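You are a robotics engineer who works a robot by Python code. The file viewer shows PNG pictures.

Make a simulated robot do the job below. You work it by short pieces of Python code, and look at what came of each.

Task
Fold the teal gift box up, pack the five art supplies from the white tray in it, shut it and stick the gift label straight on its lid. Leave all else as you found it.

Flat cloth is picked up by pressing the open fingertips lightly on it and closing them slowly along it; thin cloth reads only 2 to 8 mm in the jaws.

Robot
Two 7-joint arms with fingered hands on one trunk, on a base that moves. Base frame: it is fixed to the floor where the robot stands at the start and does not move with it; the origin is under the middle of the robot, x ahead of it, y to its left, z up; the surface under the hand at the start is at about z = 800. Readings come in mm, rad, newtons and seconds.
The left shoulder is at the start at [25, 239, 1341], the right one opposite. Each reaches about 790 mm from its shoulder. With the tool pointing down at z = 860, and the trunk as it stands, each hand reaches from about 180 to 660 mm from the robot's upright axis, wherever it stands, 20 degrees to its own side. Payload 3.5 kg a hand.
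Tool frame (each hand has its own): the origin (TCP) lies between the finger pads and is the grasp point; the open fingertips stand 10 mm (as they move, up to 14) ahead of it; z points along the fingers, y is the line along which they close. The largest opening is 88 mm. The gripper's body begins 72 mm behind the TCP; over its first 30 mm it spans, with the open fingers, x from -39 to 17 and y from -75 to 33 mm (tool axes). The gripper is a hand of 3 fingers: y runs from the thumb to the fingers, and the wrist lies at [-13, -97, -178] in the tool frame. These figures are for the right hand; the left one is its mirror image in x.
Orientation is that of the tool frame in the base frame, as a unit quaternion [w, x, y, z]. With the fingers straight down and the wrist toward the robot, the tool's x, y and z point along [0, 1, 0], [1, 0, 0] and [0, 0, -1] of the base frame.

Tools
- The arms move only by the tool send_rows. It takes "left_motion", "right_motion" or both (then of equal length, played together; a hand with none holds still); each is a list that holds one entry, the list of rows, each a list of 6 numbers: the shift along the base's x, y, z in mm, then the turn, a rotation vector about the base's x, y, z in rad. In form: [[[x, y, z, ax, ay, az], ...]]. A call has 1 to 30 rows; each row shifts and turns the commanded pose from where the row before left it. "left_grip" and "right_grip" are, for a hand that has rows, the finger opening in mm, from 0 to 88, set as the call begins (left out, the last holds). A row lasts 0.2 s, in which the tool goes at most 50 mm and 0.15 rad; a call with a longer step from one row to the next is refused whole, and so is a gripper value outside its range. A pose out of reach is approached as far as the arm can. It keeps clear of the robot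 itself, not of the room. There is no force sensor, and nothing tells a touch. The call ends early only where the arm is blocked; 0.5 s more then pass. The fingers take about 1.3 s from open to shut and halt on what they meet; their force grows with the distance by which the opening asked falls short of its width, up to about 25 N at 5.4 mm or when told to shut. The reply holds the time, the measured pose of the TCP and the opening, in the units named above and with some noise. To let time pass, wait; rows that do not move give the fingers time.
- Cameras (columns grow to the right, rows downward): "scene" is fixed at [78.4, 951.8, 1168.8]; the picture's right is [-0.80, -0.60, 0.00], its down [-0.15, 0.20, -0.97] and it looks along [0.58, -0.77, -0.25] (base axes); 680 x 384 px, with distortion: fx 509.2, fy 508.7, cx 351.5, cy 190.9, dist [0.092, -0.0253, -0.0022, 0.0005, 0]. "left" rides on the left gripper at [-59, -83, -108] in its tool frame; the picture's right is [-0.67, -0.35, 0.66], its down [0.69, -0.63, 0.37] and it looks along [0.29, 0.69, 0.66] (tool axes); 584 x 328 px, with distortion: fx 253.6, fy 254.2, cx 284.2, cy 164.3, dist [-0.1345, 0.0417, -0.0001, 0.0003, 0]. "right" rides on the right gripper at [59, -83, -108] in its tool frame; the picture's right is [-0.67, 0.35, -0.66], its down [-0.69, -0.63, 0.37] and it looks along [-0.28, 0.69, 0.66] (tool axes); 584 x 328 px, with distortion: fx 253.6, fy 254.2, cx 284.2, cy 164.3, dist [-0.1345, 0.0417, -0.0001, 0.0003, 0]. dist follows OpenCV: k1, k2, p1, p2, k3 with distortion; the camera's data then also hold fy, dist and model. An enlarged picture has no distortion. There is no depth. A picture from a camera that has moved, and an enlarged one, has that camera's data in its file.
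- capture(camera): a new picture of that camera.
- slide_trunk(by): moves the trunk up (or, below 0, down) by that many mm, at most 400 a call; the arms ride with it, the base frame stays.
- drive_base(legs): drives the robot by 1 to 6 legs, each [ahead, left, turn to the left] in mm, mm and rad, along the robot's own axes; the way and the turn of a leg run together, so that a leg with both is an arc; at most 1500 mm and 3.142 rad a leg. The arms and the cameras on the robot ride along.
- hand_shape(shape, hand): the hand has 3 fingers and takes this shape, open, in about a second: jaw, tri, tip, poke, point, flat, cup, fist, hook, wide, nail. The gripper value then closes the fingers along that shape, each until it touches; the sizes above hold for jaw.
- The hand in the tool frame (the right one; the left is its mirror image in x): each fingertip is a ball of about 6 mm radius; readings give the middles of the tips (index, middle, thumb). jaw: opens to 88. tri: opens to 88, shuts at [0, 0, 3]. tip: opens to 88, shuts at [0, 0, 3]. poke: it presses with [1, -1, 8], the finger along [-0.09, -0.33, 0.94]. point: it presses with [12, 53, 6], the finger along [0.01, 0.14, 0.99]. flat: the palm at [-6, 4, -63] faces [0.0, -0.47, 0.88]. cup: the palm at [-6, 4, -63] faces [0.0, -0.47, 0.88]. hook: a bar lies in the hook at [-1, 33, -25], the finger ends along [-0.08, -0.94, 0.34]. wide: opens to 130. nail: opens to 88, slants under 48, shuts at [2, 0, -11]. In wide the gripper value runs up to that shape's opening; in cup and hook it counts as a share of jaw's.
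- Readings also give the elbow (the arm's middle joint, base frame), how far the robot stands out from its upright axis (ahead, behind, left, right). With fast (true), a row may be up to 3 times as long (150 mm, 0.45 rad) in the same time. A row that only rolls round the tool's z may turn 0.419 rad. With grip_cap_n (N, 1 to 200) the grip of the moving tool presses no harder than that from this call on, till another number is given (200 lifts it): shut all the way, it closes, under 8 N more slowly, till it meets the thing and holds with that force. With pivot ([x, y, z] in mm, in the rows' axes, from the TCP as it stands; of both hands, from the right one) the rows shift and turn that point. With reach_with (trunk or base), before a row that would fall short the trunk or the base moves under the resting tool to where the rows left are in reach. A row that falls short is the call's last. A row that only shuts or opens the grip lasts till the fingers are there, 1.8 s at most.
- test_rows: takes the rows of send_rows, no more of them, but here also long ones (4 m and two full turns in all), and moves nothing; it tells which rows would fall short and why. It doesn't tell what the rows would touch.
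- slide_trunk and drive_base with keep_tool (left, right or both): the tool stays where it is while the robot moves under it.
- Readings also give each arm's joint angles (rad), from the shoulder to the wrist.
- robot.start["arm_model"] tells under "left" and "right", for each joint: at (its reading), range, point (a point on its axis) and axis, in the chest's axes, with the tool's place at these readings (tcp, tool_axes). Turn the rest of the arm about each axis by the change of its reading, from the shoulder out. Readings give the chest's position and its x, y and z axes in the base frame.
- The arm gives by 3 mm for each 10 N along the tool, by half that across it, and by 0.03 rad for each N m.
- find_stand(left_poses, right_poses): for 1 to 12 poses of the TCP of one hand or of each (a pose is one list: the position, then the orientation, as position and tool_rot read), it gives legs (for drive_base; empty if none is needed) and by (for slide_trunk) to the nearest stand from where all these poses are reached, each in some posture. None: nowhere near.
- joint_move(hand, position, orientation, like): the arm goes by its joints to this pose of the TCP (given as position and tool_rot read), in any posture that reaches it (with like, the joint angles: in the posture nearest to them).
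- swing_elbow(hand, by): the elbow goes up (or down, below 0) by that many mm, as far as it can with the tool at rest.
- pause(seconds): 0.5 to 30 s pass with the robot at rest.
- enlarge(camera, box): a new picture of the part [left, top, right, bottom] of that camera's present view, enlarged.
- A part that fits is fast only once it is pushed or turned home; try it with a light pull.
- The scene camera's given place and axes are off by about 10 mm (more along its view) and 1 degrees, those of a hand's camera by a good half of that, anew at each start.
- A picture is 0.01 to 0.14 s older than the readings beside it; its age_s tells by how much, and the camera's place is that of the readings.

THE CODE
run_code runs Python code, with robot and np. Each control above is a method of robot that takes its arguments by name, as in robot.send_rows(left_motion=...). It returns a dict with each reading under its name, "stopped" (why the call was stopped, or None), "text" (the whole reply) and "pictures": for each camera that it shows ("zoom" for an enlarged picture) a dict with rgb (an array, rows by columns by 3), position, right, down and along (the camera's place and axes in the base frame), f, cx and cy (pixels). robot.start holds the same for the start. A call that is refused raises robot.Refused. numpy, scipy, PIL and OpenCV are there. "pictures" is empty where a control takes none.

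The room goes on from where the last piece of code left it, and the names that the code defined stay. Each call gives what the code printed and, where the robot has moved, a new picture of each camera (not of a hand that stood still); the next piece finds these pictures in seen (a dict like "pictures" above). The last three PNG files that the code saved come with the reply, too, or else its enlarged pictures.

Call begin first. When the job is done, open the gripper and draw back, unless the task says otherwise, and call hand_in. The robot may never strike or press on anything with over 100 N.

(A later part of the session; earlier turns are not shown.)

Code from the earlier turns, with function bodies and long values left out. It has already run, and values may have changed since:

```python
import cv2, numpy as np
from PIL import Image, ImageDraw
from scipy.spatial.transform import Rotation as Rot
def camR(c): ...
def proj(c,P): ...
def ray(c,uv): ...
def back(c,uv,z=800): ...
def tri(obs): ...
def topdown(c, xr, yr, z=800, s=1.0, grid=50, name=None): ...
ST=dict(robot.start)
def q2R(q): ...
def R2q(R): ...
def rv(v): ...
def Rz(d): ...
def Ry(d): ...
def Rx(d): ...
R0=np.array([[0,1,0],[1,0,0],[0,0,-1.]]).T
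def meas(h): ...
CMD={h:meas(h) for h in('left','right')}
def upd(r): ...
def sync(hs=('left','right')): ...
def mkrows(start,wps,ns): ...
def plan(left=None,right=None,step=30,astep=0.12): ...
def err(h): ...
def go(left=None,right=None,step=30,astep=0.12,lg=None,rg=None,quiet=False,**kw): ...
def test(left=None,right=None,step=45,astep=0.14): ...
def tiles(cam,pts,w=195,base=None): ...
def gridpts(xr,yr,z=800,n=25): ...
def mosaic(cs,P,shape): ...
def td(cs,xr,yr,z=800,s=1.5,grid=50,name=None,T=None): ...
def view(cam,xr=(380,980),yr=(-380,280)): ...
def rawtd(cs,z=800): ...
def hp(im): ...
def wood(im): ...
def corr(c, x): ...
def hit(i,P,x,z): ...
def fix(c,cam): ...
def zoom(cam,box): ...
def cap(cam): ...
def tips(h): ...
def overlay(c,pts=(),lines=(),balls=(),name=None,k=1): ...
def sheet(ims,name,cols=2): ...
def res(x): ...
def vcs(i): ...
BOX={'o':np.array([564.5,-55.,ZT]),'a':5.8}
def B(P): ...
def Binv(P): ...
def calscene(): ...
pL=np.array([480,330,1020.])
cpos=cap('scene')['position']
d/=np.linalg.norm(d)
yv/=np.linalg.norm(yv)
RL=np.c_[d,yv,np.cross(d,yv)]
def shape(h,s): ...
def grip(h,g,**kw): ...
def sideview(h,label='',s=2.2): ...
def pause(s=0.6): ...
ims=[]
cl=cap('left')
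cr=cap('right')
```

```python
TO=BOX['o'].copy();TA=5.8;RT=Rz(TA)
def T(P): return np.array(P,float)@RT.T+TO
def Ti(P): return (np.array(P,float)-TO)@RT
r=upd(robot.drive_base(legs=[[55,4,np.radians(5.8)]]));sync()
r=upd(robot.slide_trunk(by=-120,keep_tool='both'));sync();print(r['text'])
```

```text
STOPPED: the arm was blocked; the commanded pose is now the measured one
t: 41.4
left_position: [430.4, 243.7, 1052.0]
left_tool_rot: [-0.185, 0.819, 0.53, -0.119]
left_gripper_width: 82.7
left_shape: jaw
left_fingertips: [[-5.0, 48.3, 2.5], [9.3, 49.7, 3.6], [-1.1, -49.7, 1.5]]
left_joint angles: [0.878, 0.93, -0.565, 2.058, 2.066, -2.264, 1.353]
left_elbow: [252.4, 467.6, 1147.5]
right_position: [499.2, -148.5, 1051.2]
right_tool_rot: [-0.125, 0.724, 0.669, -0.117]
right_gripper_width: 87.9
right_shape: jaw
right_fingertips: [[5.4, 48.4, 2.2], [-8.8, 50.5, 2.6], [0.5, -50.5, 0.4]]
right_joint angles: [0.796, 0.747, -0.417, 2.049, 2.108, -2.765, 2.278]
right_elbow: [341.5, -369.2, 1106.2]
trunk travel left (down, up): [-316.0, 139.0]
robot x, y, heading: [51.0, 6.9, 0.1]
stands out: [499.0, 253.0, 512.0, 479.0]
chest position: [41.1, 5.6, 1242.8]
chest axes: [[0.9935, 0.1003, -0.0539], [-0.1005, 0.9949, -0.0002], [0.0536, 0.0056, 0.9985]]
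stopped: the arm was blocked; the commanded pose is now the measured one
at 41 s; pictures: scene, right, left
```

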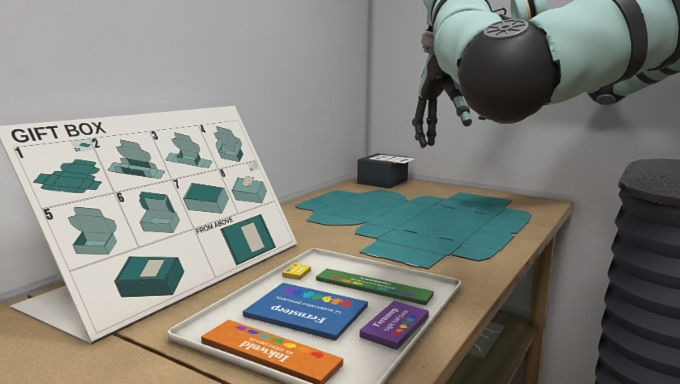

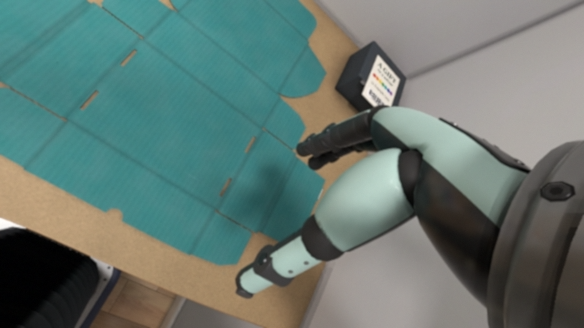

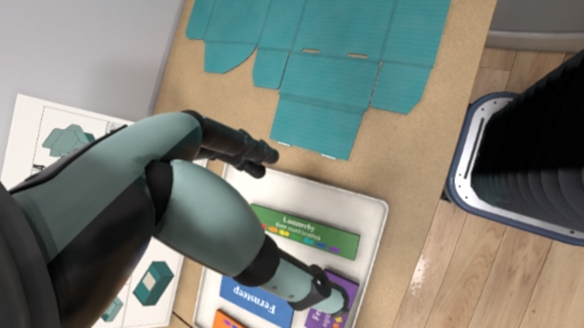

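```python
def status():
    for h in('left','right'):
        print(h,'tcpT',Ti(meas(h)[0]).round(1),'elbowT',Ti(ST[h+'_elbow']).round(0),'q',ST[h+'_joint angles'],ST[h+'_shape'],ST[h+'_gripper_width'])
    b=ST['robot x, y, heading'];bt=Ti([b[0],b[1],0]);print('baseT',bt[:2].round(0),'out',ST['stands out'],'rightmost',round(bt[1]-ST['stands out'][3]),'chest',Ti(ST['chest position']).round(0),ST['trunk travel left (down, up)'])
status()
p,R=CMD['right']
go(right=(p+[0,15,-25],RT@Ry(10)@R0),step=10,astep=0.04);status()
go(right=(p+[0,25,-70],RT@R0),step=10,astep=0.04);status()
```

```text
left tcpT [-104.2  309.7  251.5] elbowT [-259.  550.  347.] q [0.878, 0.93, -0.565, 2.058, 2.066, -2.264, 1.353] jaw 82.7
right tcpT [-75.4 -87.4 250.7] elbowT [-255. -291.  306.] q [0.796, 0.747, -0.417, 2.049, 2.108, -2.765, 2.278] jaw 87.9
baseT [-506.  112.] out [499.0, 253.0, 512.0, 479.0] rightmost -367 chest [-516.  112.  442.] [-316.0, 139.0]
right at [ 499.8 -135.1 1025.8] err [ 0.6 -1.6 -0.4] [-0.1 -0.3 -0. ] w 87.9 elbow [315.3, -356.3, 1051.6]
left tcpT [-104.3  309.7  251.3] elbowT [-259.  550.  347.] q [0.883, 0.934, -0.565, 2.061, 2.073, -2.264, 1.356] jaw 82.7
right tcpT [-73.5 -74.2 225.3] elbowT [-279. -276.  251.] q [0.642, 0.625, -0.36, 2.161, 1.651, -2.552, 1.838] jaw 87.9
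baseT [-506.  113.] out [499.0, 253.0, 513.0, 459.0] rightmost -346 chest [-515.  112.  440.] [-316.0, 139.0]
right at [ 498.3 -123.8  980.7] err [-0.9 -0.3 -0.5] [-0.   0.  -0.2] w 87.9 elbow [266.8, -354.6, 1011.0]
left tcpT [-104.3  309.7  251.1] elbowT [-259.  550.  347.] q [0.881, 0.932, -0.565, 2.059, 2.07, -2.264, 1.354] jaw 82.7
right tcpT [-73.8 -62.8 180.2] elbowT [-327. -269.  210.] q [0.457, 0.569, -0.429, 2.224, 1.089, -2.173, 1.531] jaw 87.9
baseT [-506.  112.] out [494.0, 253.0, 512.0, 453.0] rightmost -341 chest [-515.  111.  440.] [-316.0, 139.0]
at 45 s; pictures: scene, right
```

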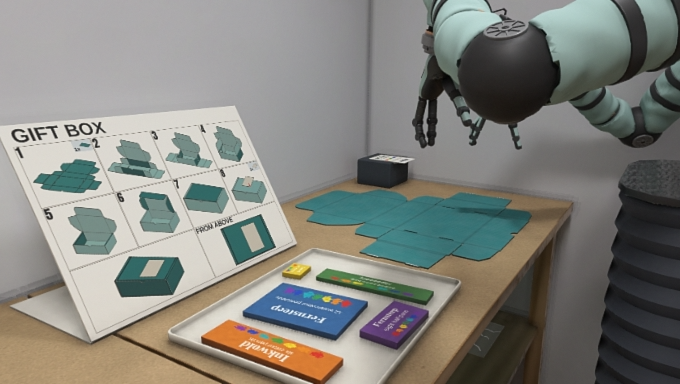

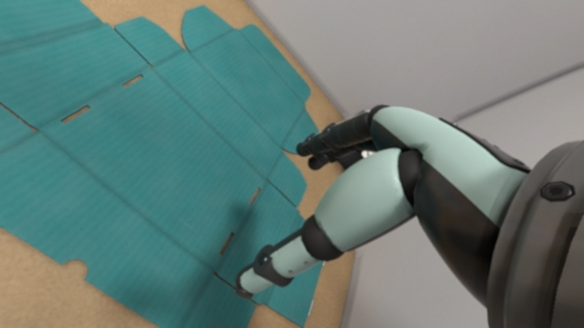

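```python
AM=robot.start['arm_model']
def chest(): return np.array(ST['chest position'],float),np.array(ST['chest axes'],float).T
def fk(h,q,ch=None):
    m=AM[h];R=np.eye(3);t=np.zeros(3);P=[];A=[]
    for i in range(7):
        p=np.array(m['point'][i]);a=np.array(m['axis'][i]);a=a/np.linalg.norm(a)
        P.append(R@p+t);A.append(R@a)
        Ri=rv(a*(q[i]-m['at'][i])*SG[h][i]);t=R@(p-Ri@p)+t;R=R@Ri
    cp,cR=ch or chest()
    return cp+cR@(R@np.array(m['tcp'])+t),cR@R@np.array(m['tool_axes']).T,cp+np.array(P)@cR.T,np.array(A)@cR.T
SG={'left':np.ones(7),'right':np.ones(7)}
for h in('left','right'):
    p,R,P,A=fk(h,ST[h+'_joint angles']);print(p-meas(h)[0],np.degrees(Rot.from_matrix(R@meas(h)[1].T).as_rotvec()),P[3]-ST[h+'_elbow'])
    print(((P-p)@R).round(0))
r=upd(robot.drive_base(legs=[[0,60,0]]));sync();status()
```

```text
[-2.323 -0.15   2.097] [-0.085 -0.171 -0.05 ] [ 2.103 -0.851  0.887]
[[-208. -359.  -37.]
 [-143. -378.  -34.]
 [ -60. -351.  -12.]
 [ 132. -266.   21.]
 [ 109. -200.  -44.]
 [  13.  -97. -178.]
 [  13.  -64. -134.]]
[-1.261 -0.905  1.719] [ 0.013 -0.152  0.08 ] [-0.468  0.601  2.684]
[[   1. -402. -259.]
 [ -66. -393. -260.]
 [-112. -358. -191.]
 [-205. -252.  -32.]
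 [-146. -186.  -68.]
 [ -13.  -97. -178.]
 [ -13.  -64. -134.]]
left tcpT [-104.7  373.2  250.6] elbowT [-259.  613.  347.] q [0.881, 0.934, -0.565, 2.059, 2.072, -2.264, 1.356] jaw 82.7
right tcpT [-73.7   0.9 180.2] elbowT [-328. -208.  211.] q [0.457, 0.569, -0.429, 2.224, 1.091, -2.175, 1.532] jaw 87.9
baseT [-504.  171.] out [495.0, 253.0, 516.0, 450.0] rightmost -279 chest [-514.  176.  440.] [-316.0, 139.0]
at 46 s; pictures: scene, right, left
```

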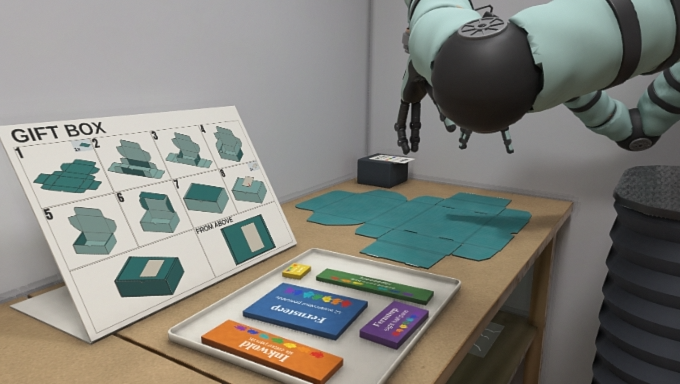

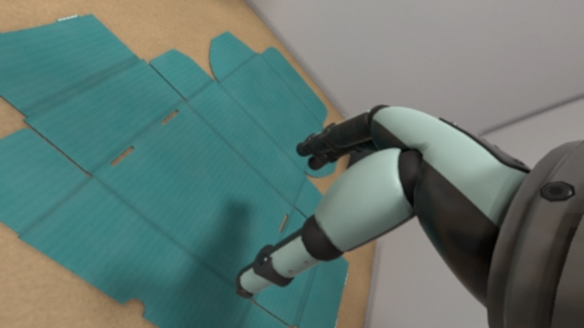

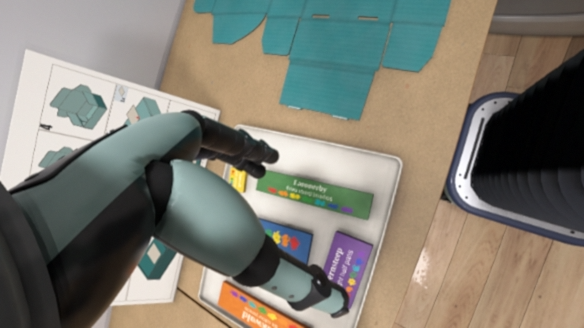

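```python
def H(yaw=0,pitch=0,roll=0): return Rz(yaw)@Ry(pitch)@Rx(roll)@R0   # table frame
def W(p,R): return (T(p),RT@R)
def cur(h): p,R=meas(h);return Ti(p),RT.T@R
def cmd(h): p,R=CMD[h];return Ti(p),RT.T@R
def at(pt,R,off): return (np.array(pt,float)-R@np.array(off,float),R)   # pose that puts tool point off at pt
def simrows(h,rows,q=None,ch=None):
    q=np.array(ST[h+'_joint angles'] if q is None else q,float);p,R,P,A=fk(h,q,ch);out=[];rg=np.array(AM[h]['range'])
    for w in rows:
        n=max(1,int(np.ceil(max(np.linalg.norm(w[:3])/25,np.linalg.norm(w[3:])/0.08))))
        for s_ in range(n):
            p=p+np.array(w[:3])/n;R=rv(np.array(w[3:])/n)@R
            for it in range(4):
                p1,R1,P,A=fk(h,q,ch);e=np.r_[(p-p1)/300,Rot.from_matrix(R@R1.T).as_rotvec()]
                J=np.vstack([(np.cross(A,p1-P)/300).T,A.T])
                m=np.minimum(q-rg[:,0],rg[:,1]-q);Wt=np.diag(np.clip(m/0.3,0.02,1))
                q=np.clip(q+Wt@J.T@np.linalg.solve(J@Wt@J.T+1e-4*np.eye(6),e),rg[:,0],rg[:,1])
            p1,R1,P,A=fk(h,q,ch);out.append((q.copy(),Ti(P[3]),np.linalg.norm(p-p1),Ti(P[5])))
    return out
def cv(w):
    if w is None: return None
    if isinstance(w,tuple): w=[w]
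    return [(None if a is None else T(a),None if b is None else RT@b) for a,b in w]
def pred(L=None,R=None,say=True):
    rows=plan(cv(L),cv(R),1e9,1e9);ok=True
    for h in rows:
        o=simrows(h,rows[h]);E=np.array([a[1] for a in o]);bad=max(a[2] for a in o)
        flag=(h=='right' and E[:,1].min()<-262) or np.any((E[:,0]>-290)&(E[:,2]<110)) or bad>3
        if say or flag: print('pred',h,'elbow end',E[-1].round(0),'min y',E[:,1].min().round(0),'min z',E[:,2].min().round(0),'q',o[-1][0].round(2),'short',round(bad,1),'FLAG' if flag else '')
        ok&=not flag
    return ok
def mv(L=None,R=None,force=False,fine=False,quiet=False,**kw):
    if not pred(L,R,False) and not force: raise RuntimeError('guard')
    r=go(cv(L),cv(R),quiet=True,**kw)
    hs=[h for h,w in(('left',L),('right',R)) if w is not None]
    if r.get('stopped'): status();raise RuntimeError('stopped')
    if max(np.linalg.norm(err(h)[0]) for h in hs)>12: print(r['text']);raise RuntimeError('fell short')
    if fine:
        tg={h:CMD[h] for h in hs};sync(hs);go(quiet=True,**tg)
    if not quiet:
        for h in hs:
            e=err(h);print(h,cur(h)[0].round(1),'err',(e[0]@RT).round(1),e[1].round(1),'w',ST[h+'_gripper_width'],'elb',Ti(ST[h+'_elbow']).round(0))
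    return r
def tst(L=None,R=None):
    pred(L,R);r=test(cv(L),cv(R))
for yaw in(0,30,60,90):
    print(yaw);pred(R=([30,-20,12],H(yaw)))
for yaw in(0,-30,-60,-90):
    print(yaw);pred(L=([30,20,12],H(yaw)))
pred(L=([-130,50,12],H(0,-10)));pred(R=([-130,-50,12],H(0,-10)));pred(R=([-50,-230,12],H(0,-10)));pred(R=([170,-140,12],H(0,0)))
```

```text
0
pred right elbow end [-311. -184.  213.] min y -206.0 min z 212.0 q [ 0.52  0.52 -0.61  1.48  0.62 -1.25  1.07] short 0.0 
30
pred right elbow end [-304. -204.  231.] min y -221.0 min z 217.0 q [ 0.55  0.6  -0.61  1.39  1.04 -1.01  0.27] short 0.0 
60
pred right elbow end [-279. -191.  242.] min y -232.0 min z 218.0 q [ 0.64  0.57 -0.55  1.15  1.57 -1.17 -0.53] short 0.0 
90
pred right elbow end [-234. -148.  267.] min y -237.0 min z 218.0 q [ 0.83  0.45 -0.5   0.76  1.87 -1.56 -1.08] short 0.0 
0
pred left elbow end [-245.  276.  284.] min y 270.0 min z 251.0 q [ 1.06 -0.25 -0.9   0.63  0.33 -1.24  1.6 ] short 40.7 FLAG
-30
pred left elbow end [-241.  266.  298.] min y 266.0 min z 239.0 q [ 1.12 -0.27 -0.91  0.4   0.65 -0.78  0.71] short 0.0 
-60
pred left elbow end [-235.  225.  365.] min y 225.0 min z 233.0 q [ 1.38 -0.38 -0.51  0.03  1.4  -0.64 -0.78] short 97.8 FLAG
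-90
pred left elbow end [-401.  158.  635.] min y 158.0 min z 234.0 q [ 2.77 -0.4   0.2   0.03  2.38  0.05 -3.  ] short 905.2 FLAG
pred left elbow end [-295.  348.  201.] min y 348.0 min z 199.0 q [ 0.7  -0.06 -1.32  1.38  0.35 -1.82  2.1 ] short 0.0 
pred right elbow end [-467. -255.  207.] min y -255.0 min z 204.0 q [-0.    0.74 -0.64  2.08  0.19 -1.18  1.33] short 0.0 
pred right elbow end [-449. -296.  249.] min y -296.0 min z 215.0 q [ 0.04  0.91 -0.31  1.66  0.69 -0.69  0.67] short 0.0 FLAG
pred right elbow end [-208. -130.  296.] min y -217.0 min z 218.0 q [ 0.96  0.43 -0.57  0.44  1.   -0.72  0.25] short 17.7 FLAG
at 46 s; pictures: none, as the robot has not moved
```

```python
r=upd(robot.slide_trunk(by=40));sync();status()
r=upd(robot.swing_elbow(hand='right',by=-80));sync();status()
mv(L=([-120,300,200],H(-15)),R=([-60,0,170],H(20)));status()
pred(L=([-120,300,200],H(-15)))
```

```text
left tcpT [-103.9  370.3  290.7] elbowT [-262.  633.  496.] q [1.237, 1.182, -1.101, 2.042, 1.976, -1.679, 1.112] jaw 82.7
right tcpT [-72.4  -3.2 218.3] elbowT [-335. -201.  247.] q [0.442, 0.538, -0.419, 2.192, 1.073, -2.168, 1.496] jaw 87.9
baseT [-504.  171.] out [496.0, 253.0, 522.0, 445.0] rightmost -274 chest [-522.  171.  479.] [-356.0, 99.0]
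left tcpT [-105.3  369.9  291.3] elbowT [-264.  632.  497.] q [1.232, 1.18, -1.101, 2.042, 1.97, -1.676, 1.112] jaw 82.7
right tcpT [-72.6  -3.3 219.9] elbowT [-366.  -99.  203.] q [0.325, 0.143, -0.171, 2.182, 0.853, -2.278, 1.131] jaw 87.9
baseT [-504.  171.] out [495.0, 253.0, 522.0, 328.0] rightmost -157 chest [-524.  173.  481.] [-356.0, 99.0]
left [-119.5  298.3  201.1] err [ 0.5 -1.7  1.1] [ 0.2 -0.3 -0.1] w 82.6 elb [-271.  619.  400.]
right [-60.3  -1.8 170. ] err [-0.3 -1.8  0. ] [ 0.3 -0.2  0.1] w 87.9 elb [-375. -160.  213.]
left tcpT [-119.5  298.3  201.1] elbowT [-271.  619.  400.] q [0.915, 1.0, -1.178, 2.318, 1.016, -1.59, 1.759] jaw 82.6
right tcpT [-60.3  -1.8 170. ] elbowT [-375. -160.  213.] q [0.284, 0.351, -0.229, 2.04, 0.96, -1.827, 0.716] jaw 87.9
baseT [-504.  171.] out [509.0, 253.0, 508.0, 397.0] rightmost -226 chest [-523.  171.  482.] [-356.0, 99.0]
pred left elbow end [-268.  617.  398.] min y 617.0 min z 398.0 q [ 0.91  1.   -1.18  2.32  1.02 -1.59  1.76] short 0.0
at 50 s; pictures: scene, right, left
```

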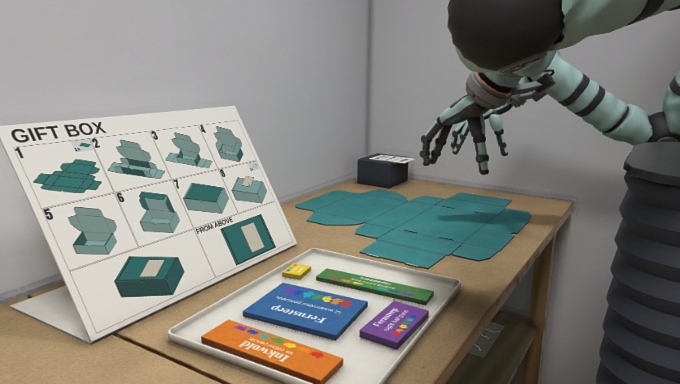

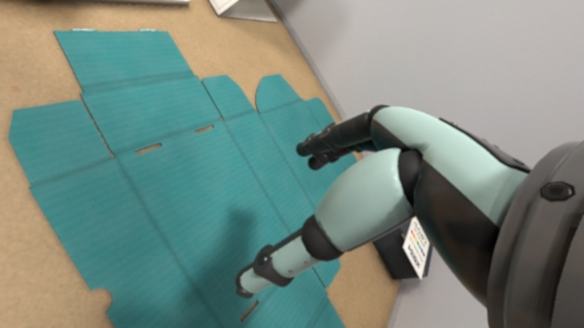

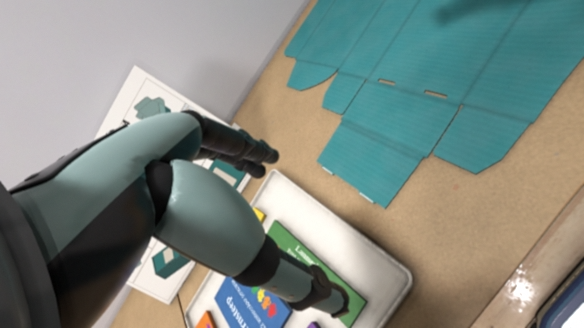

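```python
TH=3.0
def mir(poly): return [(x,-y) for x,y in poly]
PAN={} # name:(parent,hinge point,axis,poly)
PAN['bot']=(None,None,None,[(-76,-115),(76,-115),(76,115),(-76,115)])
PAN['F']=('bot',(-76,0),(0,1,0),[(-76,-112.5),(-76,112.5),(-151,112.5),(-151,-112.5)])
PAN['B']=('bot',(76,0),(0,-1,0),[(76,-112.5),(76,112.5),(151.5,112.5),(151.5,-112.5)])
PAN['lid']=('B',(151.5,0),(0,-1,0),[(151.5,-104.5),(151.5,104.5),(299.5,104.5),(299.5,-104.5)])
PAN['tuck']=('lid',(299.5,0),(0,-1,0),[(299.5,-99),(299.5,99),(350,99),(363,93),(368,80),(368,-80),(363,-93),(350,-99)])
ear=[(79.5,112.5),(79.5,180),(83,183.5),(133,183.5),(145,158),(148,112.5)]
wing=[(153,104.5),(156,117),(164,130),(176,143),(195,157),(216,169.5),(270,169.5),(293,104.5)]
for n,s_ in(('L',1),('R',-1)):
    m=(lambda p:p) if s_>0 else mir
    PAN['eF'+n]=('F',(0,112.5*s_),(s_,0,0),m([(-x,y) for x,y in ear]))
    PAN['eB'+n]=('B',(0,112.5*s_),(s_,0,0),m(ear))
    PAN['w'+n]=('lid',(0,104.5*s_),(s_,0,0),m(wing))
    PAN['S'+n]=('bot',(0,115.3*s_),(s_,0,0),m([(-77.5,115.3),(77.5,115.3),(77.5,190.3),(-77.5,190.3)]))
    PAN['t'+n]=('S'+n,(0,190.3*s_),(s_,0,0),m([(-73.5,190.3),(73.5,190.3),(73.5,197),(-73.5,197)]))
    PAN['I'+n]=('t'+n,(0,197*s_),(s_,0,0),m([(-73.5,197),(73.5,197),(70.5,269),(54,269),(52,272.5),(29,272.5),(27,269),(-27,269),(-29,272.5),(-52,272.5),(-54,269),(-70.5,269)]))
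ANG={k:0. for k in PAN if k!='bot'}
BP=dict(x=0.,y=0.,a=0.)
def ptf(n,ang=None,bp=None):
    ang={**ANG,**(ang or {})};bp={**BP,**(bp or {})}
    par,hp_,ax,_=PAN[n]
    if par is None: return Rz(bp['a']),np.array([bp['x'],bp['y'],TH/2+bp.get('z',0)])
    R,t=ptf(par,ang,bp);Ri=rv(np.array(ax)*np.radians(ang[n]));h_=np.array([*hp_,0.])
    return R@Ri,R@(h_-Ri@h_)+t
def pp(n,P,ang=None,bp=None):   # flat coords (x,y,height over mid plane) -> table frame
    R,t=ptf(n,ang,bp);return np.array(P,float)@R.T+t
def wire(ang=None,bp=None,names=None,zoff=TH/2):
    return [T(pp(n,[(x,y,zoff) for x,y in PAN[n][3]+PAN[n][3][:1]],ang,bp)) for n in (names or PAN)]
def look(cam,pts,minw=60,pad=1.15,base=None):
    c=base or cap(cam);Hh,Ww=c['rgb'].shape[:2];uv=proj(c,T(np.atleast_2d(pts)));uv=uv[np.isfinite(uv[:,0])]
    if len(uv)==0: return c
    uv=np.clip(uv,0,[Ww,Hh]);lo,hi=uv.min(0),uv.max(0);m=(lo+hi)/2
    w=min(Ww,max(minw,(hi-lo)[0]*pad,(hi-lo)[1]*pad*Ww/Hh));h=w*Hh/Ww
    if w>Ww*0.8: return c
    m=np.clip(m,[w/2,h/2],[Ww-w/2,Hh-h/2])
    return zoom(cam,[m[0]-w/2,m[1]-h/2,m[0]+w/2,m[1]+h/2])
def cube(c,r): return np.array(c)+np.array([[a,b,d] for a in(-1,1) for b in(-1,1) for d in(-1,1)])*np.array(r)
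def tipsT(h): return Ti(tips(h))
r=upd(robot.drive_base(legs=[[12,-45,0]]));sync();status()
pred(R=([30,-30,60],H(45)),L=([-135,70,70],H(-10,-12)))
mv(R=([30,-30,60],H(45)),L=([-120,200,150],H(-10,-12)),fine=True);status()
```

```text
left tcpT [-106.3  251.8  199.9] elbowT [-257.  572.  400.] q [0.915, 1.0, -1.178, 2.318, 1.016, -1.592, 1.759] jaw 82.6
right tcpT [-47.9 -47.8 170.4] elbowT [-361. -205.  212.] q [0.284, 0.351, -0.23, 2.04, 0.958, -1.827, 0.716] jaw 87.9
baseT [-490.  129.] out [509.0, 249.0, 505.0, 400.0] rightmost -271 chest [-509.  123.  481.] [-356.0, 98.0]
pred left elbow end [-256.  391.  263.] min y 391.0 min z 263.0 q [ 0.76  0.27 -1.47  1.78  0.42 -1.78  2.11] short 0.0 
pred right elbow end [-304. -197.  238.] min y -211.0 min z 215.0 q [ 0.49  0.36 -0.33  1.34  1.11 -1.26 -0.13] short 0.0 
left [-120.1  200.6  150.8] err [-0.1  0.6  0.8] [-0.   0.1  0. ] w 82.6 elb [-269.  524.  314.]
right [ 30.8 -29.9  59.9] err [ 0.8  0.1 -0.1] [-0.1 -0.2  0. ] w 87.9 elb [-304. -196.  241.]
left tcpT [-120.1  200.6  150.8] elbowT [-269.  524.  314.] q [0.733, 0.731, -1.293, 2.25, 0.559, -1.777, 1.986] jaw 82.6
right tcpT [ 30.8 -29.9  59.9] elbowT [-304. -196.  241.] q [0.494, 0.363, -0.337, 1.333, 1.126, -1.255, -0.138] jaw 87.9
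baseT [-490.  129.] out [580.0, 249.0, 456.0, 395.0] rightmost -266 chest [-511.  127.  482.] [-356.0, 98.0]
at 54 s; pictures: scene, right, left
```

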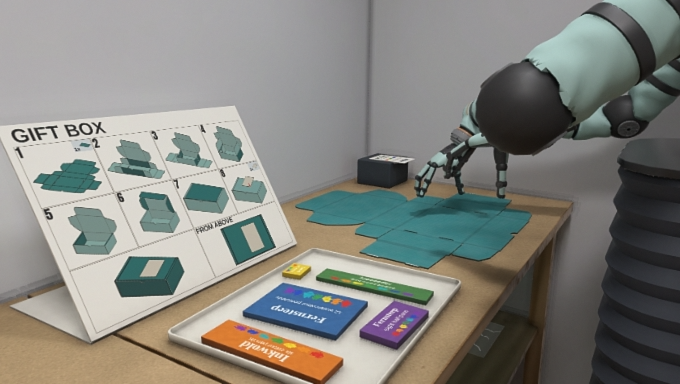

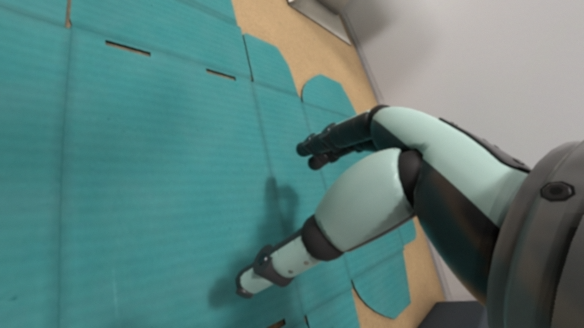

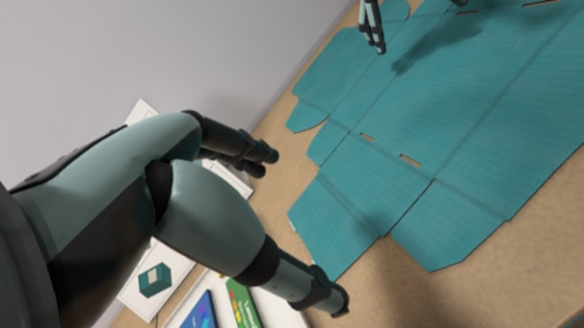

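```python
mv(R=([30,-30,18],H(45)),step=15,fine=True)
for z in np.arange(16,8,-1.):
    mv(R=([30,-30,z],None),quiet=True)
    print(z,cur('right')[0].round(1),err('right')[1].round(2),tipsT('right')[:,2].round(1),ST['right_fingertips'])
```

```text
right [ 29.6 -29.9  18.2] err [-0.4  0.1  0.2] [-0.2  0.1  0. ] w 87.9 elb [-305. -186.  238.]
16.0 [ 31.6 -30.   15.1] [-0.25  0.33  0.05] [12.6 12.1 15.1] [[5.4, 48.4, 2.2], [-8.8, 50.5, 2.6], [0.5, -50.5, 0.4]]
15.0 [ 30.9 -30.2  14.2] [-0.25  0.33  0.05] [11.7 11.2 14.2] [[5.4, 48.4, 2.2], [-8.8, 50.5, 2.6], [0.5, -50.5, 0.4]]
14.0 [ 31.6 -29.3  13.7] [-0.39  0.26  0.05] [11.1 10.7 13.7] [[5.4, 48.4, 2.2], [-8.8, 50.5, 2.6], [0.5, -50.5, 0.4]]
13.0 [ 31.6 -29.6  13.3] [-0.18  0.18  0.15] [10.9 10.5 13.1] [[5.4, 48.4, 2.2], [-8.8, 50.5, 2.6], [0.5, -50.5, 0.4]]
12.0 [ 31.  -29.7  11.9] [-0.18  0.18  0.05] [ 9.5  9.1 11.7] [[5.4, 48.4, 2.2], [-8.8, 50.5, 2.6], [0.5, -50.5, 0.4]]
11.0 [ 30.2 -30.9  12. ] [-0.11  0.04  0.05] [ 9.7  8.4 11.7] [[5.4, 48.4, 2.2], [-8.5, 51.1, 3.5], [0.5, -50.5, 0.4]]
10.0 [ 30.3 -30.6  11.8] [ 0.18 -0.18 -0.06] [ 9.8  9.  11.2] [[5.4, 48.4, 2.2], [-10.8, 51.5, 3.0], [0.5, -50.5, 0.4]]
9.0 [ 31.8 -30.4  11.3] [ 0.39 -0.26 -0.32] [ 9.5  8.6 10.5] [[5.4, 48.4, 2.2], [-9.5, 49.9, 3.1], [0.5, -50.5, 0.4]]
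at 60 s; pictures: scene, right
```

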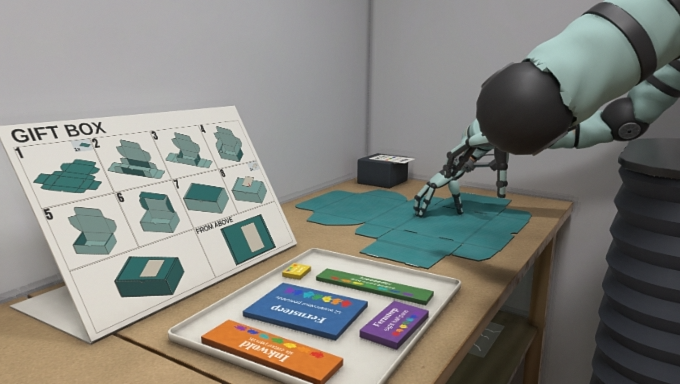

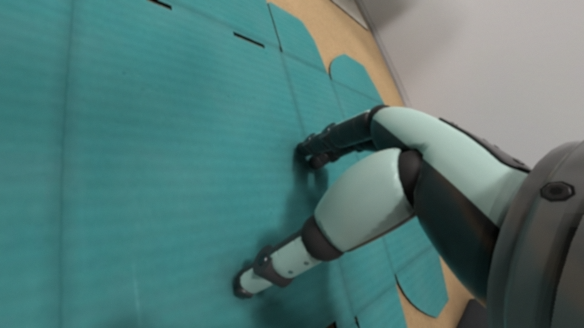

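```python
mv(R=([30,-30,8],H(45,-1)))
shape('left','nail');grip('left',45);pause()
print(ST['left_fingertips'])
TN=np.array([0,-26,-4.5])
mv(L=[at([-165,70,70],H(0,-8),TN),at([-160,70,12],H(0,-8),TN)],fine=True)
print(tipsT('left'))
a=look('scene',cube([-150,70,15],[40,10,20]));b=look('left',cube([-155,70,10],[20,15,15]));c=look('right',cube([-150,70,15],[30,30,20]))
sheet([overlay(a,balls=tips('left')),overlay(b,balls=tips('left'),lines=wire()),c],'a.png')
```

```text
right [ 31.5 -29.6  10.9] err [1.5 0.4 2.9] [ 0.2 -0.3 -0.3] w 87.9 elb [-308. -182.  236.]
[[-1.3, 28.9, -10.3], [8.2, -3.0, -39.8], [0.9, -29.1, -11.9]]
left [-132.5   68.1   11.2] err [ 1.1 -1.9  0. ] [-0.   0.3  0.5] w 44.3 elb [-280.  358.  241.]
[[-105.221   67.062   25.286]
 [-140.866   76.286   50.235]
 [-162.926   68.802   19.086]]
at 67 s; pictures: scene, right, left, a.png
```

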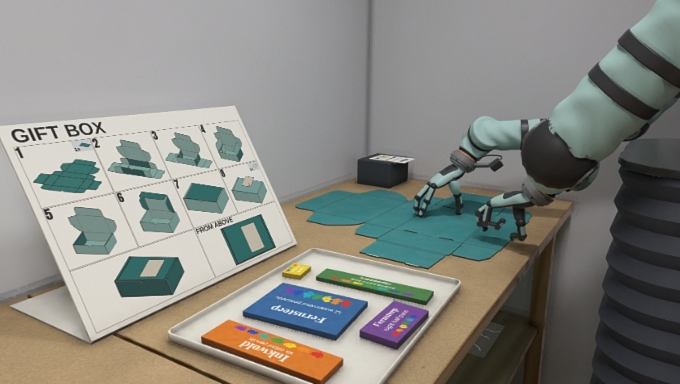

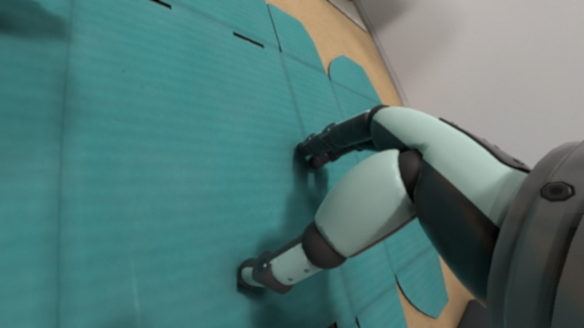

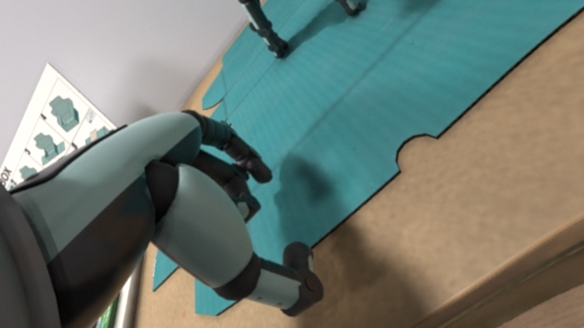

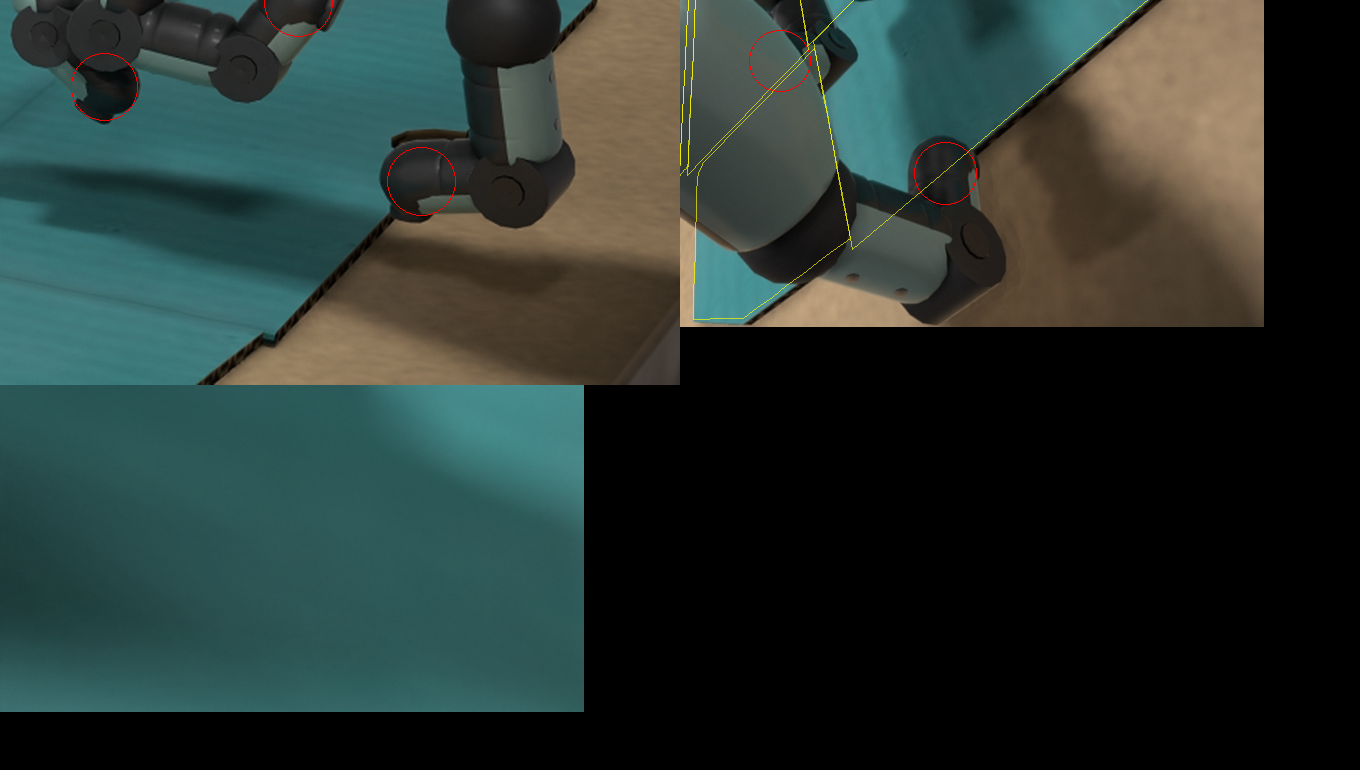

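```python
TT=np.array([0.3,-29.5,-11.5])  # thumb ball centre, nail shape at 45
Rn=H(0,-4)
mv(L=at([-162,70,12],Rn,TT),fine=True,step=8)
for z in (9,8,7,6):
    mv(L=at([-162,70,z],Rn,TT),quiet=True);print(z,tipsT('left')[[0,2]].round(1),err('left')[0].round(1))
for x in (-158,-156,-154,-152):
    mv(L=at([x,70,6],Rn,TT),quiet=True);print(x,tipsT('left')[2].round(1),ST['left_fingertips'][2],err('left')[0].round(1))
a=look('scene',cube([-150,70,8],[20,5,10]),minw=40);b=look('left',cube([-155,70,10],[20,15,15]))
sheet([overlay(a,balls=tips('left')),overlay(b,balls=tips('left'),lines=wire(names=['F']))],'a.png')
```

```text
left [-132.3   71.     1.5] err [-0.5  1.3 -1.1] [-0.   0.1 -0.1] w 44.3 elb [-273.  358.  245.]
9 [[-104.    68.7   11.8]
 [-161.9   71.     9.5]] [-0.4  0.3  0. ]
8 [[-102.6   69.5   10.4]
 [-160.5   71.8    8.1]] [ 0.9  1.3 -0.4]
7 [[-102.9   70.3    9.8]
 [-160.9   72.6    7.5]] [0.5 2.  0. ]
6 [[-104.7   68.8    9.7]
 [-162.7   71.2    7.5]] [-1.2  0.4  0.9]
-158 [-157.8   72.2    6. ] [0.9, -29.1, -11.9] [-0.3  1.5 -0.5]
-156 [-155.8   68.6    6.4] [-0.9, -28.7, -10.4] [-0.6 -0.4  1.3]
-154 [-155.5   68.9    6.8] [-0.9, -29.6, -11.8] [-1.4 -0.2  0.4]
-152 [-152.6   70.     6.9] [0.0, -29.6, -10.5] [-0.6  0.2  1.8]
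at 76 s; pictures: scene, left, a.png
```

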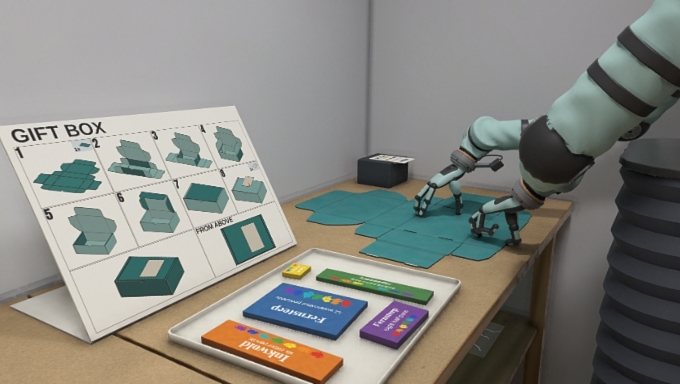

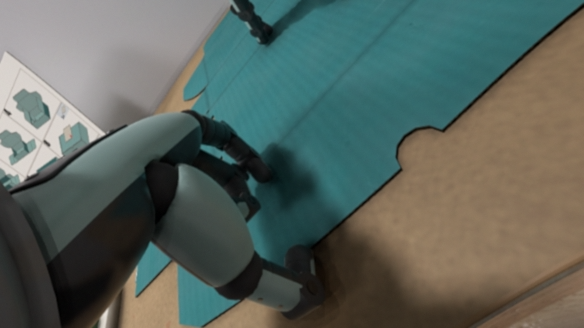

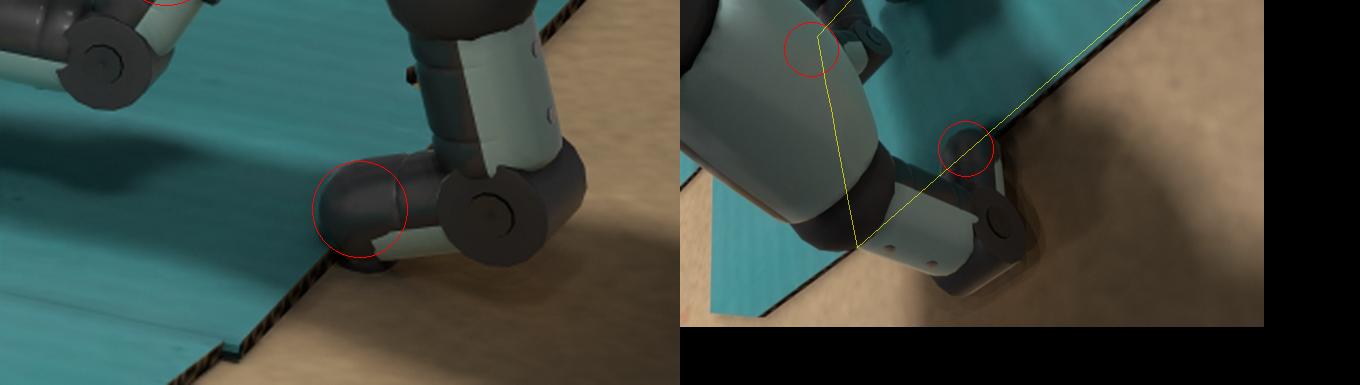

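```python
def arcF(r,h,th,y):  # point at distance r along the front wall, h above its mid plane, wall at angle th
    return pp('F',[-76-r,y,h],{'F':th})
mv(L=[at(arcF(75.5,4.5,t,70),Rn,TT) for t in (0,2,4,6,8,10,12)],step=5)
print(tipsT('left'))
a=look('scene',cube([-130,70,15],[40,50,20]),minw=40);b=look('left',cube([-150,70,20],[20,35,15]))
sheet([overlay(a,balls=tips('left')),overlay(b,balls=tips('left'),lines=wire(names=['F']))],'a.png')
```

```text
left [-118.1   71.9   13.2] err [0.6 2.2 1. ] [ 0.3 -0.  -0.3] w 45.0 elb [-266.  359.  252.]
[[ -90.042   70.413   25.519]
 [-123.91    79.938   52.728]
 [-147.463   71.704   22.44 ]]
at 79 s; pictures: scene, left, a.png
```

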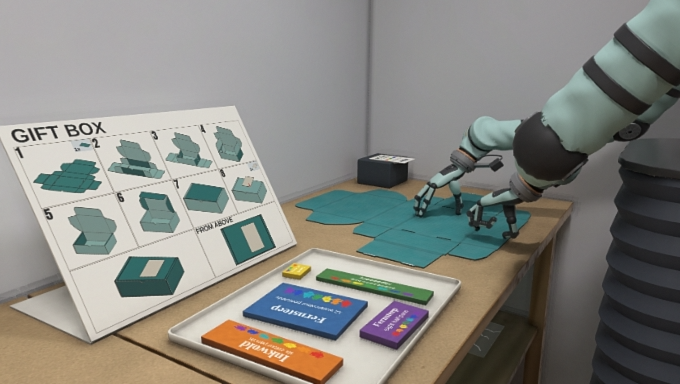

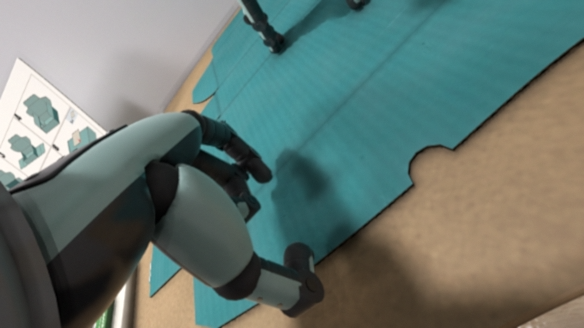

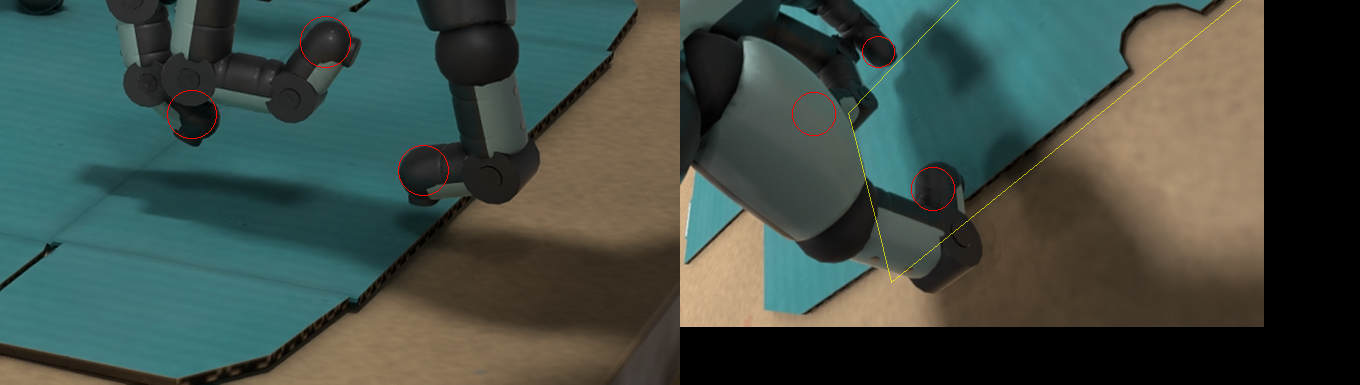

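```python
def ov(c,ang=None,bp=None,names=None,k=1): return overlay(c,lines=wire(ang,bp,names),k=k)
a=look('scene',cube([0,0,0],[150,270,5]));b=cap('left');c=cap('right')
sheet([ov(a),ov(b),ov(c)],'a.png')
```

```text
at 82 s; pictures: a.png
```

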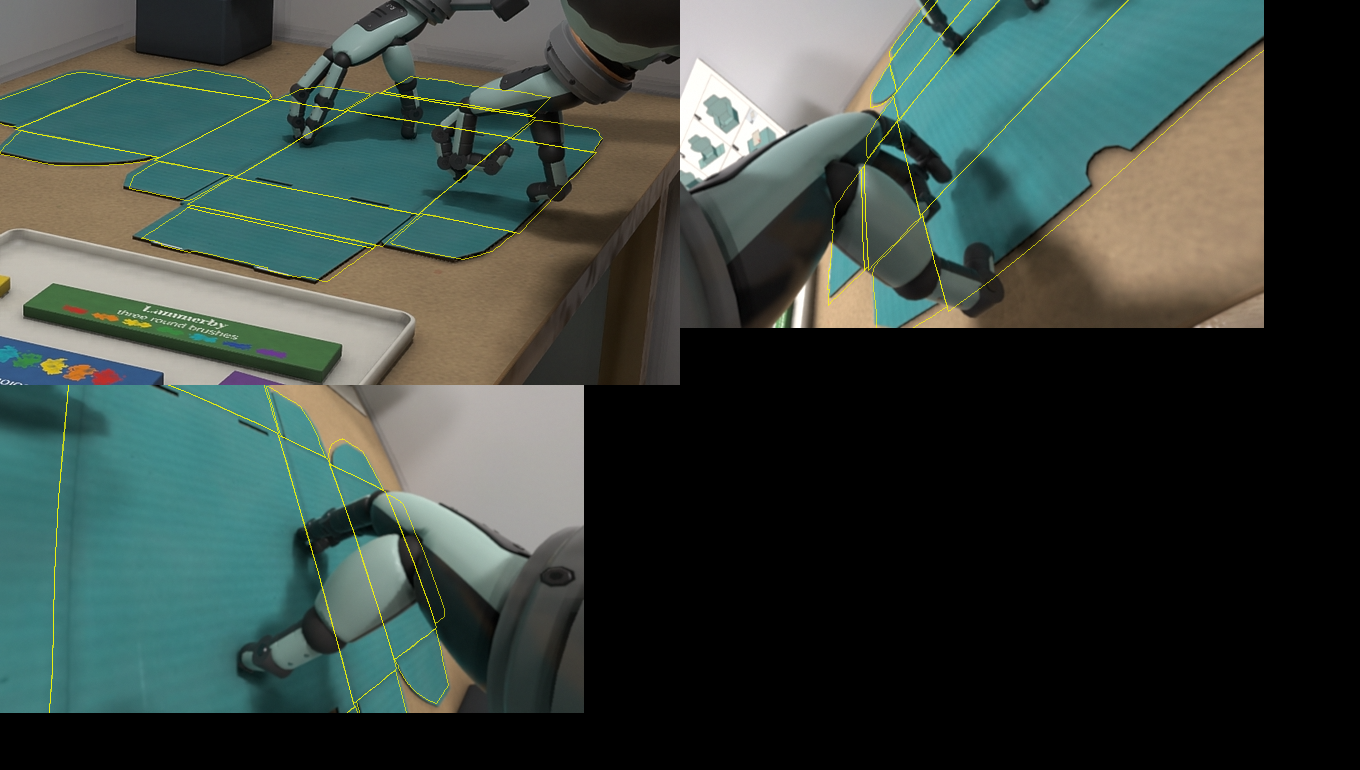

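```python
mv(L=[(cur('left')[0]+[-5,0,60],None),([-100,220,150],H(-10,-5))])
shape('left','jaw')
mv(R=([30,-30,7],None))
mv(R=([-10,-30,7],None),step=8)
a=look('scene',cube([-20,0,0],[150,270,5]));b=cap('left');c=cap('right')
sheet([ov(x,bp=dict(x=-37)) for x in (a,b,c)],'a.png')
```

```text
left [-101.6  223.1  150.6] err [-1.6  3.1  0.6] [-0.3 -0.2 -0.4] w 45.0 elb [-264.  538.  333.]
right [ 32.2 -30.4  11.3] err [ 2.2 -0.4  4.3] [ 0.2 -0.2 -0.1] w 77.4 elb [-306. -184.  238.]
right [ -7.2 -28.2  10. ] err [2.8 1.8 3. ] [ 0.1 -0.3 -0.1] w 76.7 elb [-343. -194.  219.]
at 89 s; pictures: scene, right, left, a.png
```

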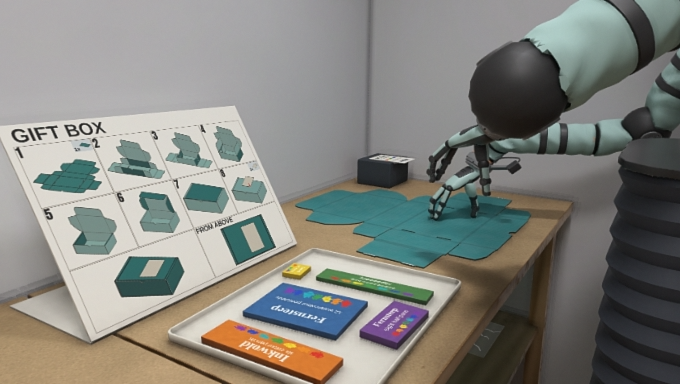

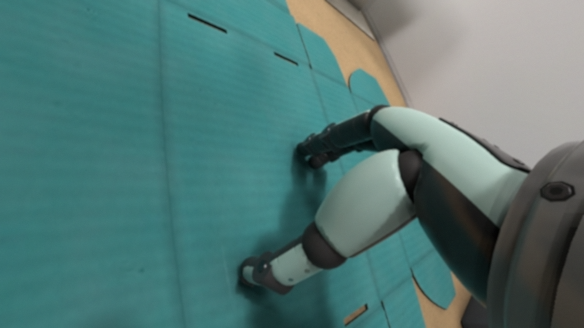

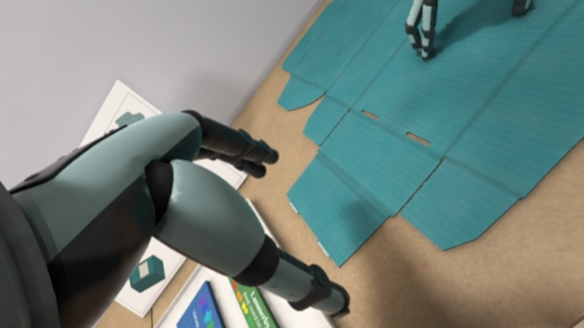

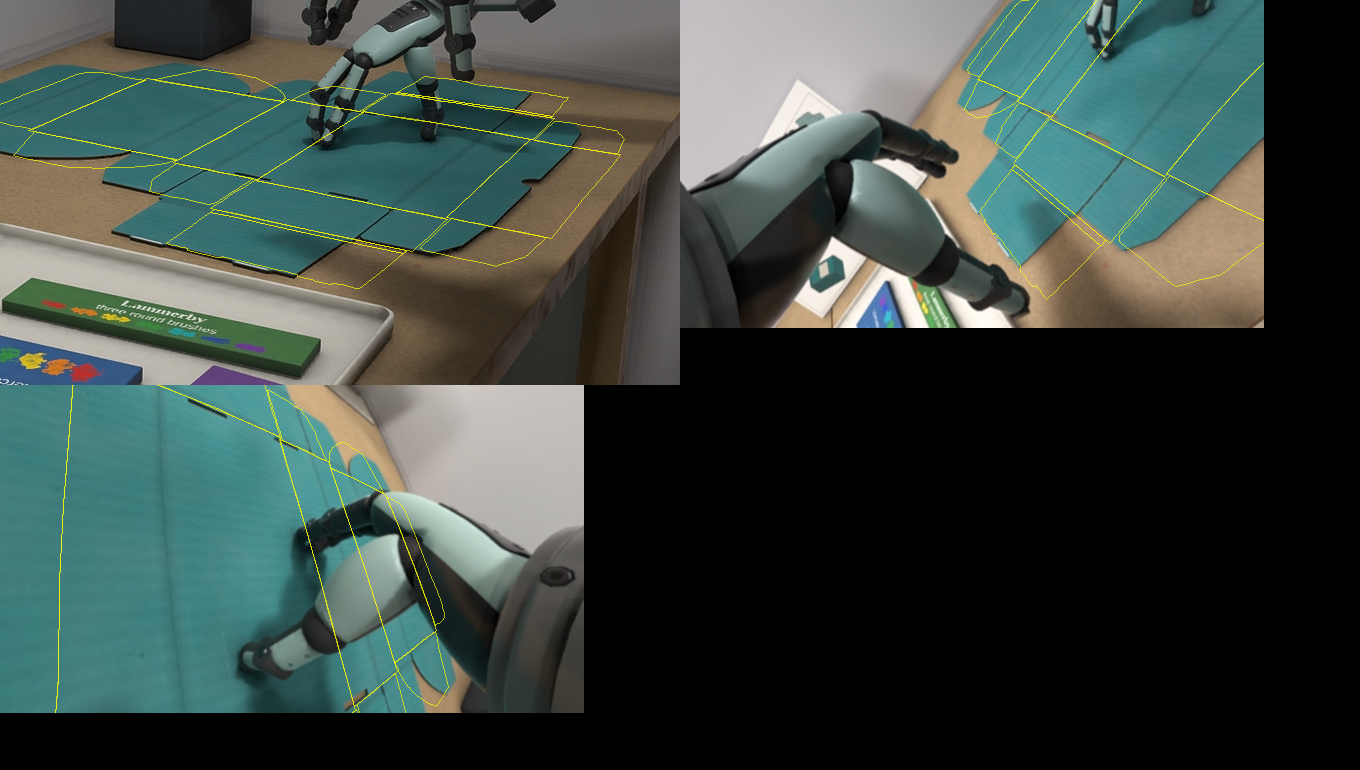

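```python
mv(R=([-10,-30,60],H(20)));sync('right')
shape('right','flat');pause(1.0);print(ST['right_fingertips'])
FT=np.array(ST['right_fingertips'])[:2].mean(0)
Rf=H(20,0)
mv(R=at([50,-5,20],Rf,FT),fine=True);print(tipsT('right'))
mv(R=at([50,-5,3],Rf,FT),step=5);print(tipsT('right'))
mv(R=at([20,-5,3],Rf,FT),step=6);print(tipsT('right'))
a=look('scene',cube([-20,0,0],[150,270,5]));b=cap('left');c=look('scene',cube(tipsT('right')[0]+[0,0,15],[30,20,20]))
sheet([ov(x,bp=dict(x=-25)) for x in (a,b)]+[c],'a.png')
```

```text
right [ -9.2 -29.1  58.9] err [ 0.8  0.9 -1.1] [-0.1  0.2 -0.1] w 87.6 elb [-367. -167.  204.]
[[8.9, 78.4, -17.4], [-8.9, 88.6, -16.3], [33.9, 48.0, -38.9]]
right [-29.9 -32.3   5.9] err [-1.5  1.2  2.8] [ 0.2  0.  -0.1] w 0.0 elb [-390. -170.  196.]
[[ 40.797   2.634  23.374]
 [ 56.44  -10.636  22.231]
 [  3.716  15.75   44.924]]
right [-29.2 -33.8 -11.3] err [-0.7 -0.3  2.6] [ 0.5 -0.6 -0.2] w 0.0 elb [-390. -170.  196.]
[[ 41.593   2.183   8.499]
 [ 58.221 -12.135   8.274]
 [  4.124  14.045  28.289]]
right [-58.9 -35.1 -11.3] err [-0.5 -1.6  2.6] [ 0.4 -0.4 -0.1] w 0.0 elb [-418. -171.  188.]
[[ 13.851   1.743  11.01 ]
 [ 27.987 -13.121   6.62 ]
 [-25.63   12.818  28.179]]
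at 99 s; pictures: scene, right, a.png
```

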